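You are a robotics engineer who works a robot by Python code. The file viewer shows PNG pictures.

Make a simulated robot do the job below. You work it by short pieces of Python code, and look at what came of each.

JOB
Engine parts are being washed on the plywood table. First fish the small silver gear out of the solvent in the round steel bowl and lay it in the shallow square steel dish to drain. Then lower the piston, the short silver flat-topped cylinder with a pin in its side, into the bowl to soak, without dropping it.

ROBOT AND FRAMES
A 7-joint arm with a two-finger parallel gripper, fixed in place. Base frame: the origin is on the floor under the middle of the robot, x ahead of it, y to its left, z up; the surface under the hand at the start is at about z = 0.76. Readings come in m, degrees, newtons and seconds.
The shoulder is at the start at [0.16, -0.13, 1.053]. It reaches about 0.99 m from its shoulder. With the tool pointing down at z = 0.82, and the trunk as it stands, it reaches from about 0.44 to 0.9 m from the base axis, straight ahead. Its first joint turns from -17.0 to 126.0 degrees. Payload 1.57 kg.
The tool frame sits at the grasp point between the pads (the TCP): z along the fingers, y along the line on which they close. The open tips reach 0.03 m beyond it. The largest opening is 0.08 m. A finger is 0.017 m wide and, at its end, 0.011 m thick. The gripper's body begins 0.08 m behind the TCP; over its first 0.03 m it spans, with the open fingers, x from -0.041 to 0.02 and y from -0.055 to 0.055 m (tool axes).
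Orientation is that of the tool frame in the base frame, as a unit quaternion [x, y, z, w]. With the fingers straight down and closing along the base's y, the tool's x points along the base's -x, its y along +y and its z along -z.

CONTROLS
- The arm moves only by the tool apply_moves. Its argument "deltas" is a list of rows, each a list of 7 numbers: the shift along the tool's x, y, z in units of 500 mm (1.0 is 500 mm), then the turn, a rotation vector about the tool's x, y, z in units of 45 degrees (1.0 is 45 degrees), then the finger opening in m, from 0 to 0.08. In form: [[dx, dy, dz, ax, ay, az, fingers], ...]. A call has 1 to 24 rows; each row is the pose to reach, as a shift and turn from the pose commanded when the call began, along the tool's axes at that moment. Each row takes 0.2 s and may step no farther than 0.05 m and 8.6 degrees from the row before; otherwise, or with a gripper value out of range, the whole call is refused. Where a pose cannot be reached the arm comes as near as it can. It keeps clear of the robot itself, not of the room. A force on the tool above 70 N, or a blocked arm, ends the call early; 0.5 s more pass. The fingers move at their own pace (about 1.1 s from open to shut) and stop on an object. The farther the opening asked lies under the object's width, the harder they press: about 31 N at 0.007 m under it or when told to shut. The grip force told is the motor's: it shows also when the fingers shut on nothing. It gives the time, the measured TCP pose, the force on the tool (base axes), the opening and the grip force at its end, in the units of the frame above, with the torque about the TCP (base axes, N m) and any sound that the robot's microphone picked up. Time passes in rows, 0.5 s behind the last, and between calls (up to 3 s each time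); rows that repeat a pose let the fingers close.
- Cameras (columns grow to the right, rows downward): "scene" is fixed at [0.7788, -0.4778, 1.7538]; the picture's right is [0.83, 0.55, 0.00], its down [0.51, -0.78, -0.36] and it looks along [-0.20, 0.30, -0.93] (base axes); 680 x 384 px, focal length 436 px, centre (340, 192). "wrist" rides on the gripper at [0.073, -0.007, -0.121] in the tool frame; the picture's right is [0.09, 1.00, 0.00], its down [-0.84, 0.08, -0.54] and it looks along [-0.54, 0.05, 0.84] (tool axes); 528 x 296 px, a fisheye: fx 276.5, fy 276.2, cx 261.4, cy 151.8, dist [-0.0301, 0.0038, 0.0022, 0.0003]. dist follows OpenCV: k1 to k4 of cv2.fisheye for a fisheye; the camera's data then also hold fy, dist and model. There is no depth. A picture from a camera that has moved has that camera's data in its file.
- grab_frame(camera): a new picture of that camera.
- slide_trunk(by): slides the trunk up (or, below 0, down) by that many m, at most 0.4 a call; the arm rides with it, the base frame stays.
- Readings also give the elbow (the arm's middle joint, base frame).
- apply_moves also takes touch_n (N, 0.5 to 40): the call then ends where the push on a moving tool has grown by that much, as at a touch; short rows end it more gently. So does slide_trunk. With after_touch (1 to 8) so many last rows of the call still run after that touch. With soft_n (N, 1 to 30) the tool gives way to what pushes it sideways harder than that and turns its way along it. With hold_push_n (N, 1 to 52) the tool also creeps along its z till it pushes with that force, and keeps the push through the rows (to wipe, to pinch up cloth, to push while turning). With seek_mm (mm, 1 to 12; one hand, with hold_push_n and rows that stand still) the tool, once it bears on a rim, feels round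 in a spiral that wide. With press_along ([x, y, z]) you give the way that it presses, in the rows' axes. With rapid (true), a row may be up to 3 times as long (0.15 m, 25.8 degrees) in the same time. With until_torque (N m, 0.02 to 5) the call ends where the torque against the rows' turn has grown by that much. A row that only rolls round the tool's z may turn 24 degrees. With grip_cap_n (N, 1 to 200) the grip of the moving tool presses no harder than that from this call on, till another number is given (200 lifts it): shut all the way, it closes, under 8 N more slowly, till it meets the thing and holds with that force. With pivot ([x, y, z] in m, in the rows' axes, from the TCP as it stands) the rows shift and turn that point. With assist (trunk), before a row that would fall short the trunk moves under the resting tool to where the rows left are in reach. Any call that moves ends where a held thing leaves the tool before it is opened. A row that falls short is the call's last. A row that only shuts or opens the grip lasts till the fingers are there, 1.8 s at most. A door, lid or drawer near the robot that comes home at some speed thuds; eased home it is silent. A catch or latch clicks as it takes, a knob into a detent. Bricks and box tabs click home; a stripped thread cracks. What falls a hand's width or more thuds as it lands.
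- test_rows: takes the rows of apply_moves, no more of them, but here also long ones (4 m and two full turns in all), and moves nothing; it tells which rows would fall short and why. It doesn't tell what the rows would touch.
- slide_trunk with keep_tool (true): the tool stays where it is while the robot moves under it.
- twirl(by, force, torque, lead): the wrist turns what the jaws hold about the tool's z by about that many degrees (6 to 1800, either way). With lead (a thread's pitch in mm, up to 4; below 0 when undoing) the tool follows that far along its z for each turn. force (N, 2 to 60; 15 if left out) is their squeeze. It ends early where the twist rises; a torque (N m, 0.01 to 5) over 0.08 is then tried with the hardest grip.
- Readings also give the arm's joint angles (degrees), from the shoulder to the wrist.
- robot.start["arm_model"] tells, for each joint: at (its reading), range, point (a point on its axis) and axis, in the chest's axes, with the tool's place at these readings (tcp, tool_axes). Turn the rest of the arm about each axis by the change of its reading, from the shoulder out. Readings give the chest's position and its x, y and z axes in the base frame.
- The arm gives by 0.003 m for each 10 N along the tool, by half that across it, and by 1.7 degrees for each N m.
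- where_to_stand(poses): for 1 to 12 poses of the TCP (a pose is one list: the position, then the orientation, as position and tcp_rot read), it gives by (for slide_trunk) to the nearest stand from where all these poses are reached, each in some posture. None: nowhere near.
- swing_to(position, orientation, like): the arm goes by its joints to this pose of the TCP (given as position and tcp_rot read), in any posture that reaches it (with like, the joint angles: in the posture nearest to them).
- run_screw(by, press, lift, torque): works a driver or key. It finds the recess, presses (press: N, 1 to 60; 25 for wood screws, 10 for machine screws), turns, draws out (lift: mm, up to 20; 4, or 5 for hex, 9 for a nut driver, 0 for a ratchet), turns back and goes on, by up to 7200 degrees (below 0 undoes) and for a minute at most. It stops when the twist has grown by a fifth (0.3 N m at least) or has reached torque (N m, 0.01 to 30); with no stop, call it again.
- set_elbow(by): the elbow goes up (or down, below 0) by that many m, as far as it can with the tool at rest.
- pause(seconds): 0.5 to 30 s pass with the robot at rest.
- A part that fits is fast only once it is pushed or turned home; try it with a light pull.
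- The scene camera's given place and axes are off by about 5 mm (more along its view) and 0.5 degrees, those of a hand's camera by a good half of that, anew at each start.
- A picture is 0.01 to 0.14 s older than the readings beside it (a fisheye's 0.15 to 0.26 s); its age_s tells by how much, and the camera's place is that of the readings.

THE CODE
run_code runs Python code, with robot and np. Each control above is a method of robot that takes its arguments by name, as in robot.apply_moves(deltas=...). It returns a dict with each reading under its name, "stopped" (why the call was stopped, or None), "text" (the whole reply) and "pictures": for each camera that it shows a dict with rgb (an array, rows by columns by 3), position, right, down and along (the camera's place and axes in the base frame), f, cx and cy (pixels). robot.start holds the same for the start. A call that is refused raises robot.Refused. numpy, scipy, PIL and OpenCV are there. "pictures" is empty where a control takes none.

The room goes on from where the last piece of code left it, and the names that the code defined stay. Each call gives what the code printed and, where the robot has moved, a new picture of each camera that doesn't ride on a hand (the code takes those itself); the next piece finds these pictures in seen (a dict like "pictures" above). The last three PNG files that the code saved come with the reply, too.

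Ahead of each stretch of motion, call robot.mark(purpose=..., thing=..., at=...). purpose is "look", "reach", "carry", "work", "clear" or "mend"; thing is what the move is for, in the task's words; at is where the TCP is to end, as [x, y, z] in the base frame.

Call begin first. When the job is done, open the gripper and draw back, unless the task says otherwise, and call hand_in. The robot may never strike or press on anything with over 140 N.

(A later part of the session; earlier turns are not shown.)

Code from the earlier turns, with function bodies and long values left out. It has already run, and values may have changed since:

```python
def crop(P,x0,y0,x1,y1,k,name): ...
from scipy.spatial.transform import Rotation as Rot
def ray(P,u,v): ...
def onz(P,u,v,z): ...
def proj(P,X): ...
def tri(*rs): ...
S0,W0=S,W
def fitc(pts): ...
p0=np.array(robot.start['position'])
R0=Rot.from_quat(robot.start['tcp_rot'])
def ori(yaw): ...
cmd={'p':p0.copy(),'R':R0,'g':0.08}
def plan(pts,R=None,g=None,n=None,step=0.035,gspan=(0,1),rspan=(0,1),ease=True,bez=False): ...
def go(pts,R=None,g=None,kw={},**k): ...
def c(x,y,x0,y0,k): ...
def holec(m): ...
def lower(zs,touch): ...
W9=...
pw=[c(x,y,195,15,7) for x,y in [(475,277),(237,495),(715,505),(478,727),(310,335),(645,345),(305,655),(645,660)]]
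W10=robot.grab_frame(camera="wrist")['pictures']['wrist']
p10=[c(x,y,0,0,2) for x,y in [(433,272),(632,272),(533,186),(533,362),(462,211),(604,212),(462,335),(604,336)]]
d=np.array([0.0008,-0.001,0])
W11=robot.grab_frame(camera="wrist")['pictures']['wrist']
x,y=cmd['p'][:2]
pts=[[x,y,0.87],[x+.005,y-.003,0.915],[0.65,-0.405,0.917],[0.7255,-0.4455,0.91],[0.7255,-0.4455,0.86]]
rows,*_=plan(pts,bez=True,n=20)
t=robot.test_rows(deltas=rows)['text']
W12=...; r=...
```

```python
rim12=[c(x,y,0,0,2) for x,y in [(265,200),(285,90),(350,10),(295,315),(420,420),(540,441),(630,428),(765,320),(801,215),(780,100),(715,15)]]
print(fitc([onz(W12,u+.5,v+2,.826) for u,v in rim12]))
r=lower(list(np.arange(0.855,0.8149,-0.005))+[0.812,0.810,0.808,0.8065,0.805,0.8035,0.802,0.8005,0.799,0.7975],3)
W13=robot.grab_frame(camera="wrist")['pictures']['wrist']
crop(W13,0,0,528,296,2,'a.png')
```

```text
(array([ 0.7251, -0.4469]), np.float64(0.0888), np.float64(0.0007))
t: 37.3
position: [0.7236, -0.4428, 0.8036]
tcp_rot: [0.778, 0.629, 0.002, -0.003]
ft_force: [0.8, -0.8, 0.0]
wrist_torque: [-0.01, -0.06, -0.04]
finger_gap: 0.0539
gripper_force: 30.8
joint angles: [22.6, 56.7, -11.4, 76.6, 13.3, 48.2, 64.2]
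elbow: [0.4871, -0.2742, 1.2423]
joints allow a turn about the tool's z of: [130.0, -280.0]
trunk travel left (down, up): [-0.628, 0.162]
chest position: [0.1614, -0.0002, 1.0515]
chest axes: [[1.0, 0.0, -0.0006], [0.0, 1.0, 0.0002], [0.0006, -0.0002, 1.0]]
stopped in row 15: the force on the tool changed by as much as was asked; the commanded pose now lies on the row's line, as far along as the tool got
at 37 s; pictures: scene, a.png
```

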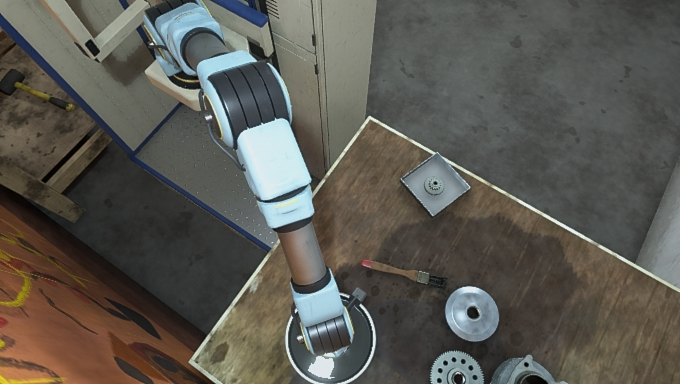

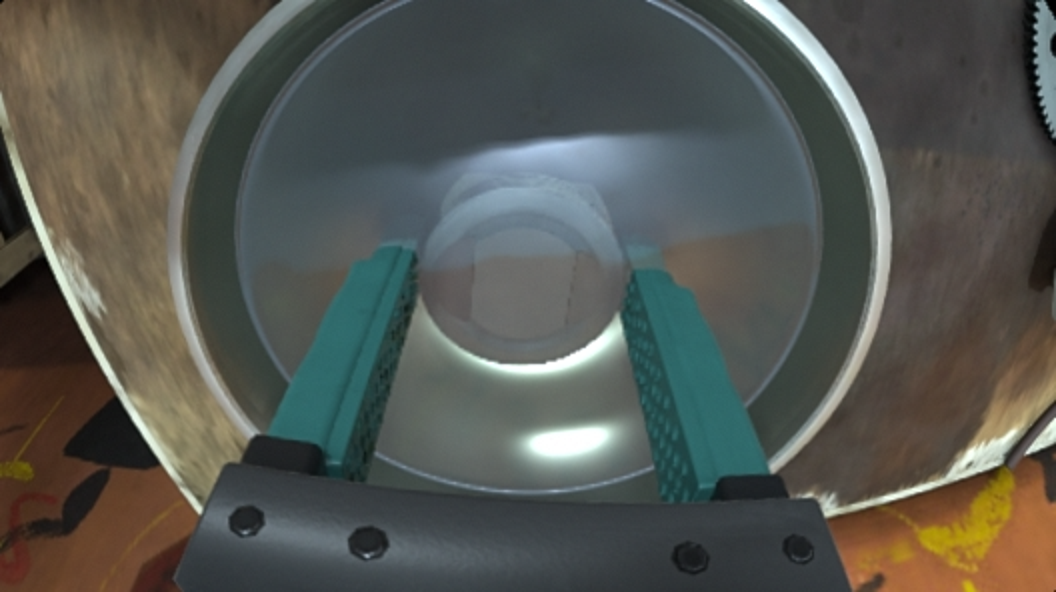

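```python
robot.mark(purpose="clear",thing="piston",at=[0.7236,-0.443,0.98])
r=robot.apply_moves(deltas=[[0,0,0,0,0,0,0.07]]); cmd['g']=0.07; print(r['text'])
r=go([[cmd['p'][0],cmd['p'][1],0.98]],n=12)
W14=robot.grab_frame(camera="wrist")['pictures']['wrist']
crop(W14,0,0,528,296,2,'a.png')
S1=robot.grab_frame(camera="scene")['pictures']['scene']
crop(S1,250,130,580,384,3,'b.png')
```

```text
t: 37.8
position: [0.7241, -0.443, 0.8037]
tcp_rot: [0.778, 0.629, 0.002, -0.003]
ft_force: [0.0, 0.4, 0.5]
mean force: [-0.1, 0.33, 0.39]
wrist_torque: [0.0, 0.0, -0.03]
finger_gap: 0.0698
gripper_force: 0.1
joint angles: [22.6, 56.7, -11.4, 76.5, 13.2, 48.3, 64.2]
elbow: [0.4882, -0.2746, 1.2415]
joints allow a turn about the tool's z of: [130.0, -280.0]
trunk travel left (down, up): [-0.628, 0.162]
chest position: [0.1615, -0.0002, 1.0515]
chest axes: [[1.0, 0.0, -0.0006], [0.0, 1.0, 0.0002], [0.0006, -0.0002, 1.0]]
t: 40.7
position: [0.7225, -0.4433, 0.9816]
tcp_rot: [0.778, 0.629, 0.002, -0.003]
ft_force: [0.5, 0.0, 0.0]
wrist_torque: [0.01, 0.03, 0.03]
finger_gap: 0.0698
gripper_force: 0.0
joint angles: [21.4, 43.5, -13.8, 71.8, 10.7, 66.1, 66.2]
elbow: [0.4409, -0.2491, 1.3183]
joints allow a turn about the tool's z of: [120.0, -270.0]
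trunk travel left (down, up): [-0.628, 0.162]
chest position: [0.1615, -0.0002, 1.0515]
chest axes: [[1.0, 0.0, -0.0006], [0.0, 1.0, 0.0002], [0.0006, -0.0002, 1.0]]
at 41 s; pictures: scene, a.png, b.png
```

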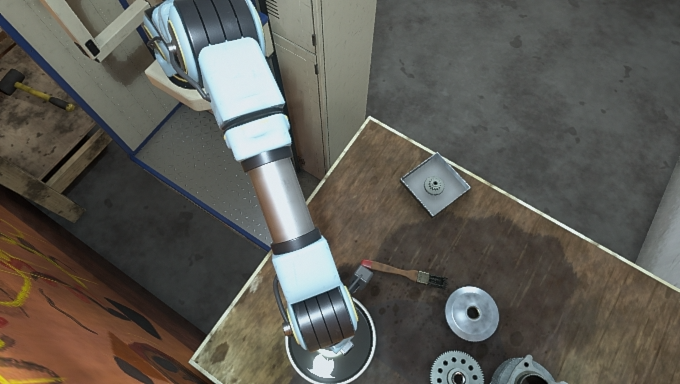

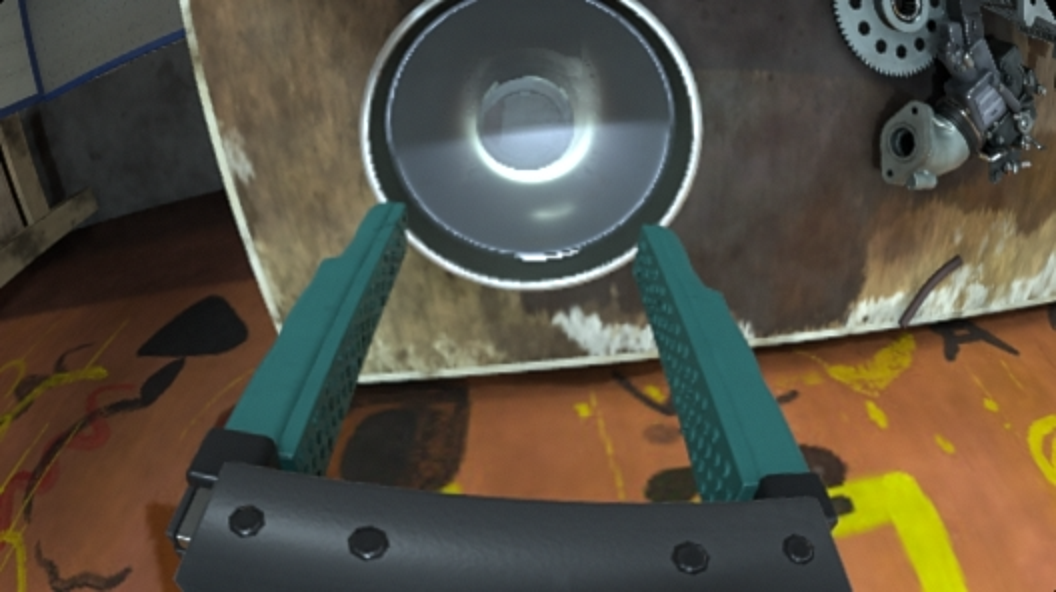

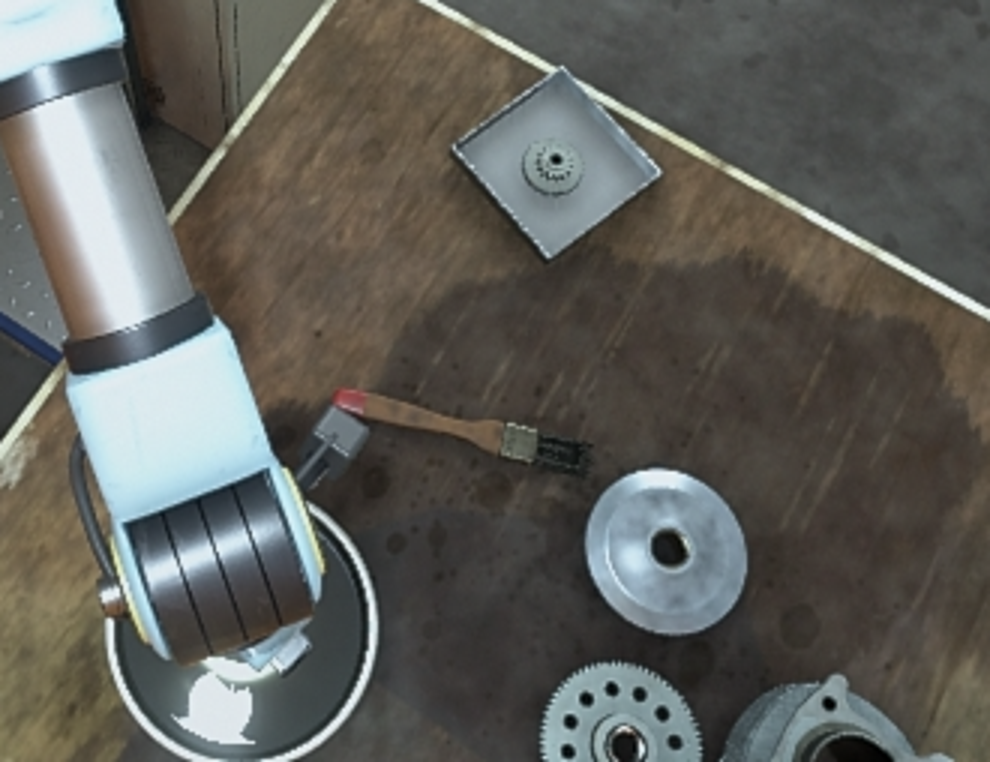

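Request:
hand_in()

```text
Handed in.
```

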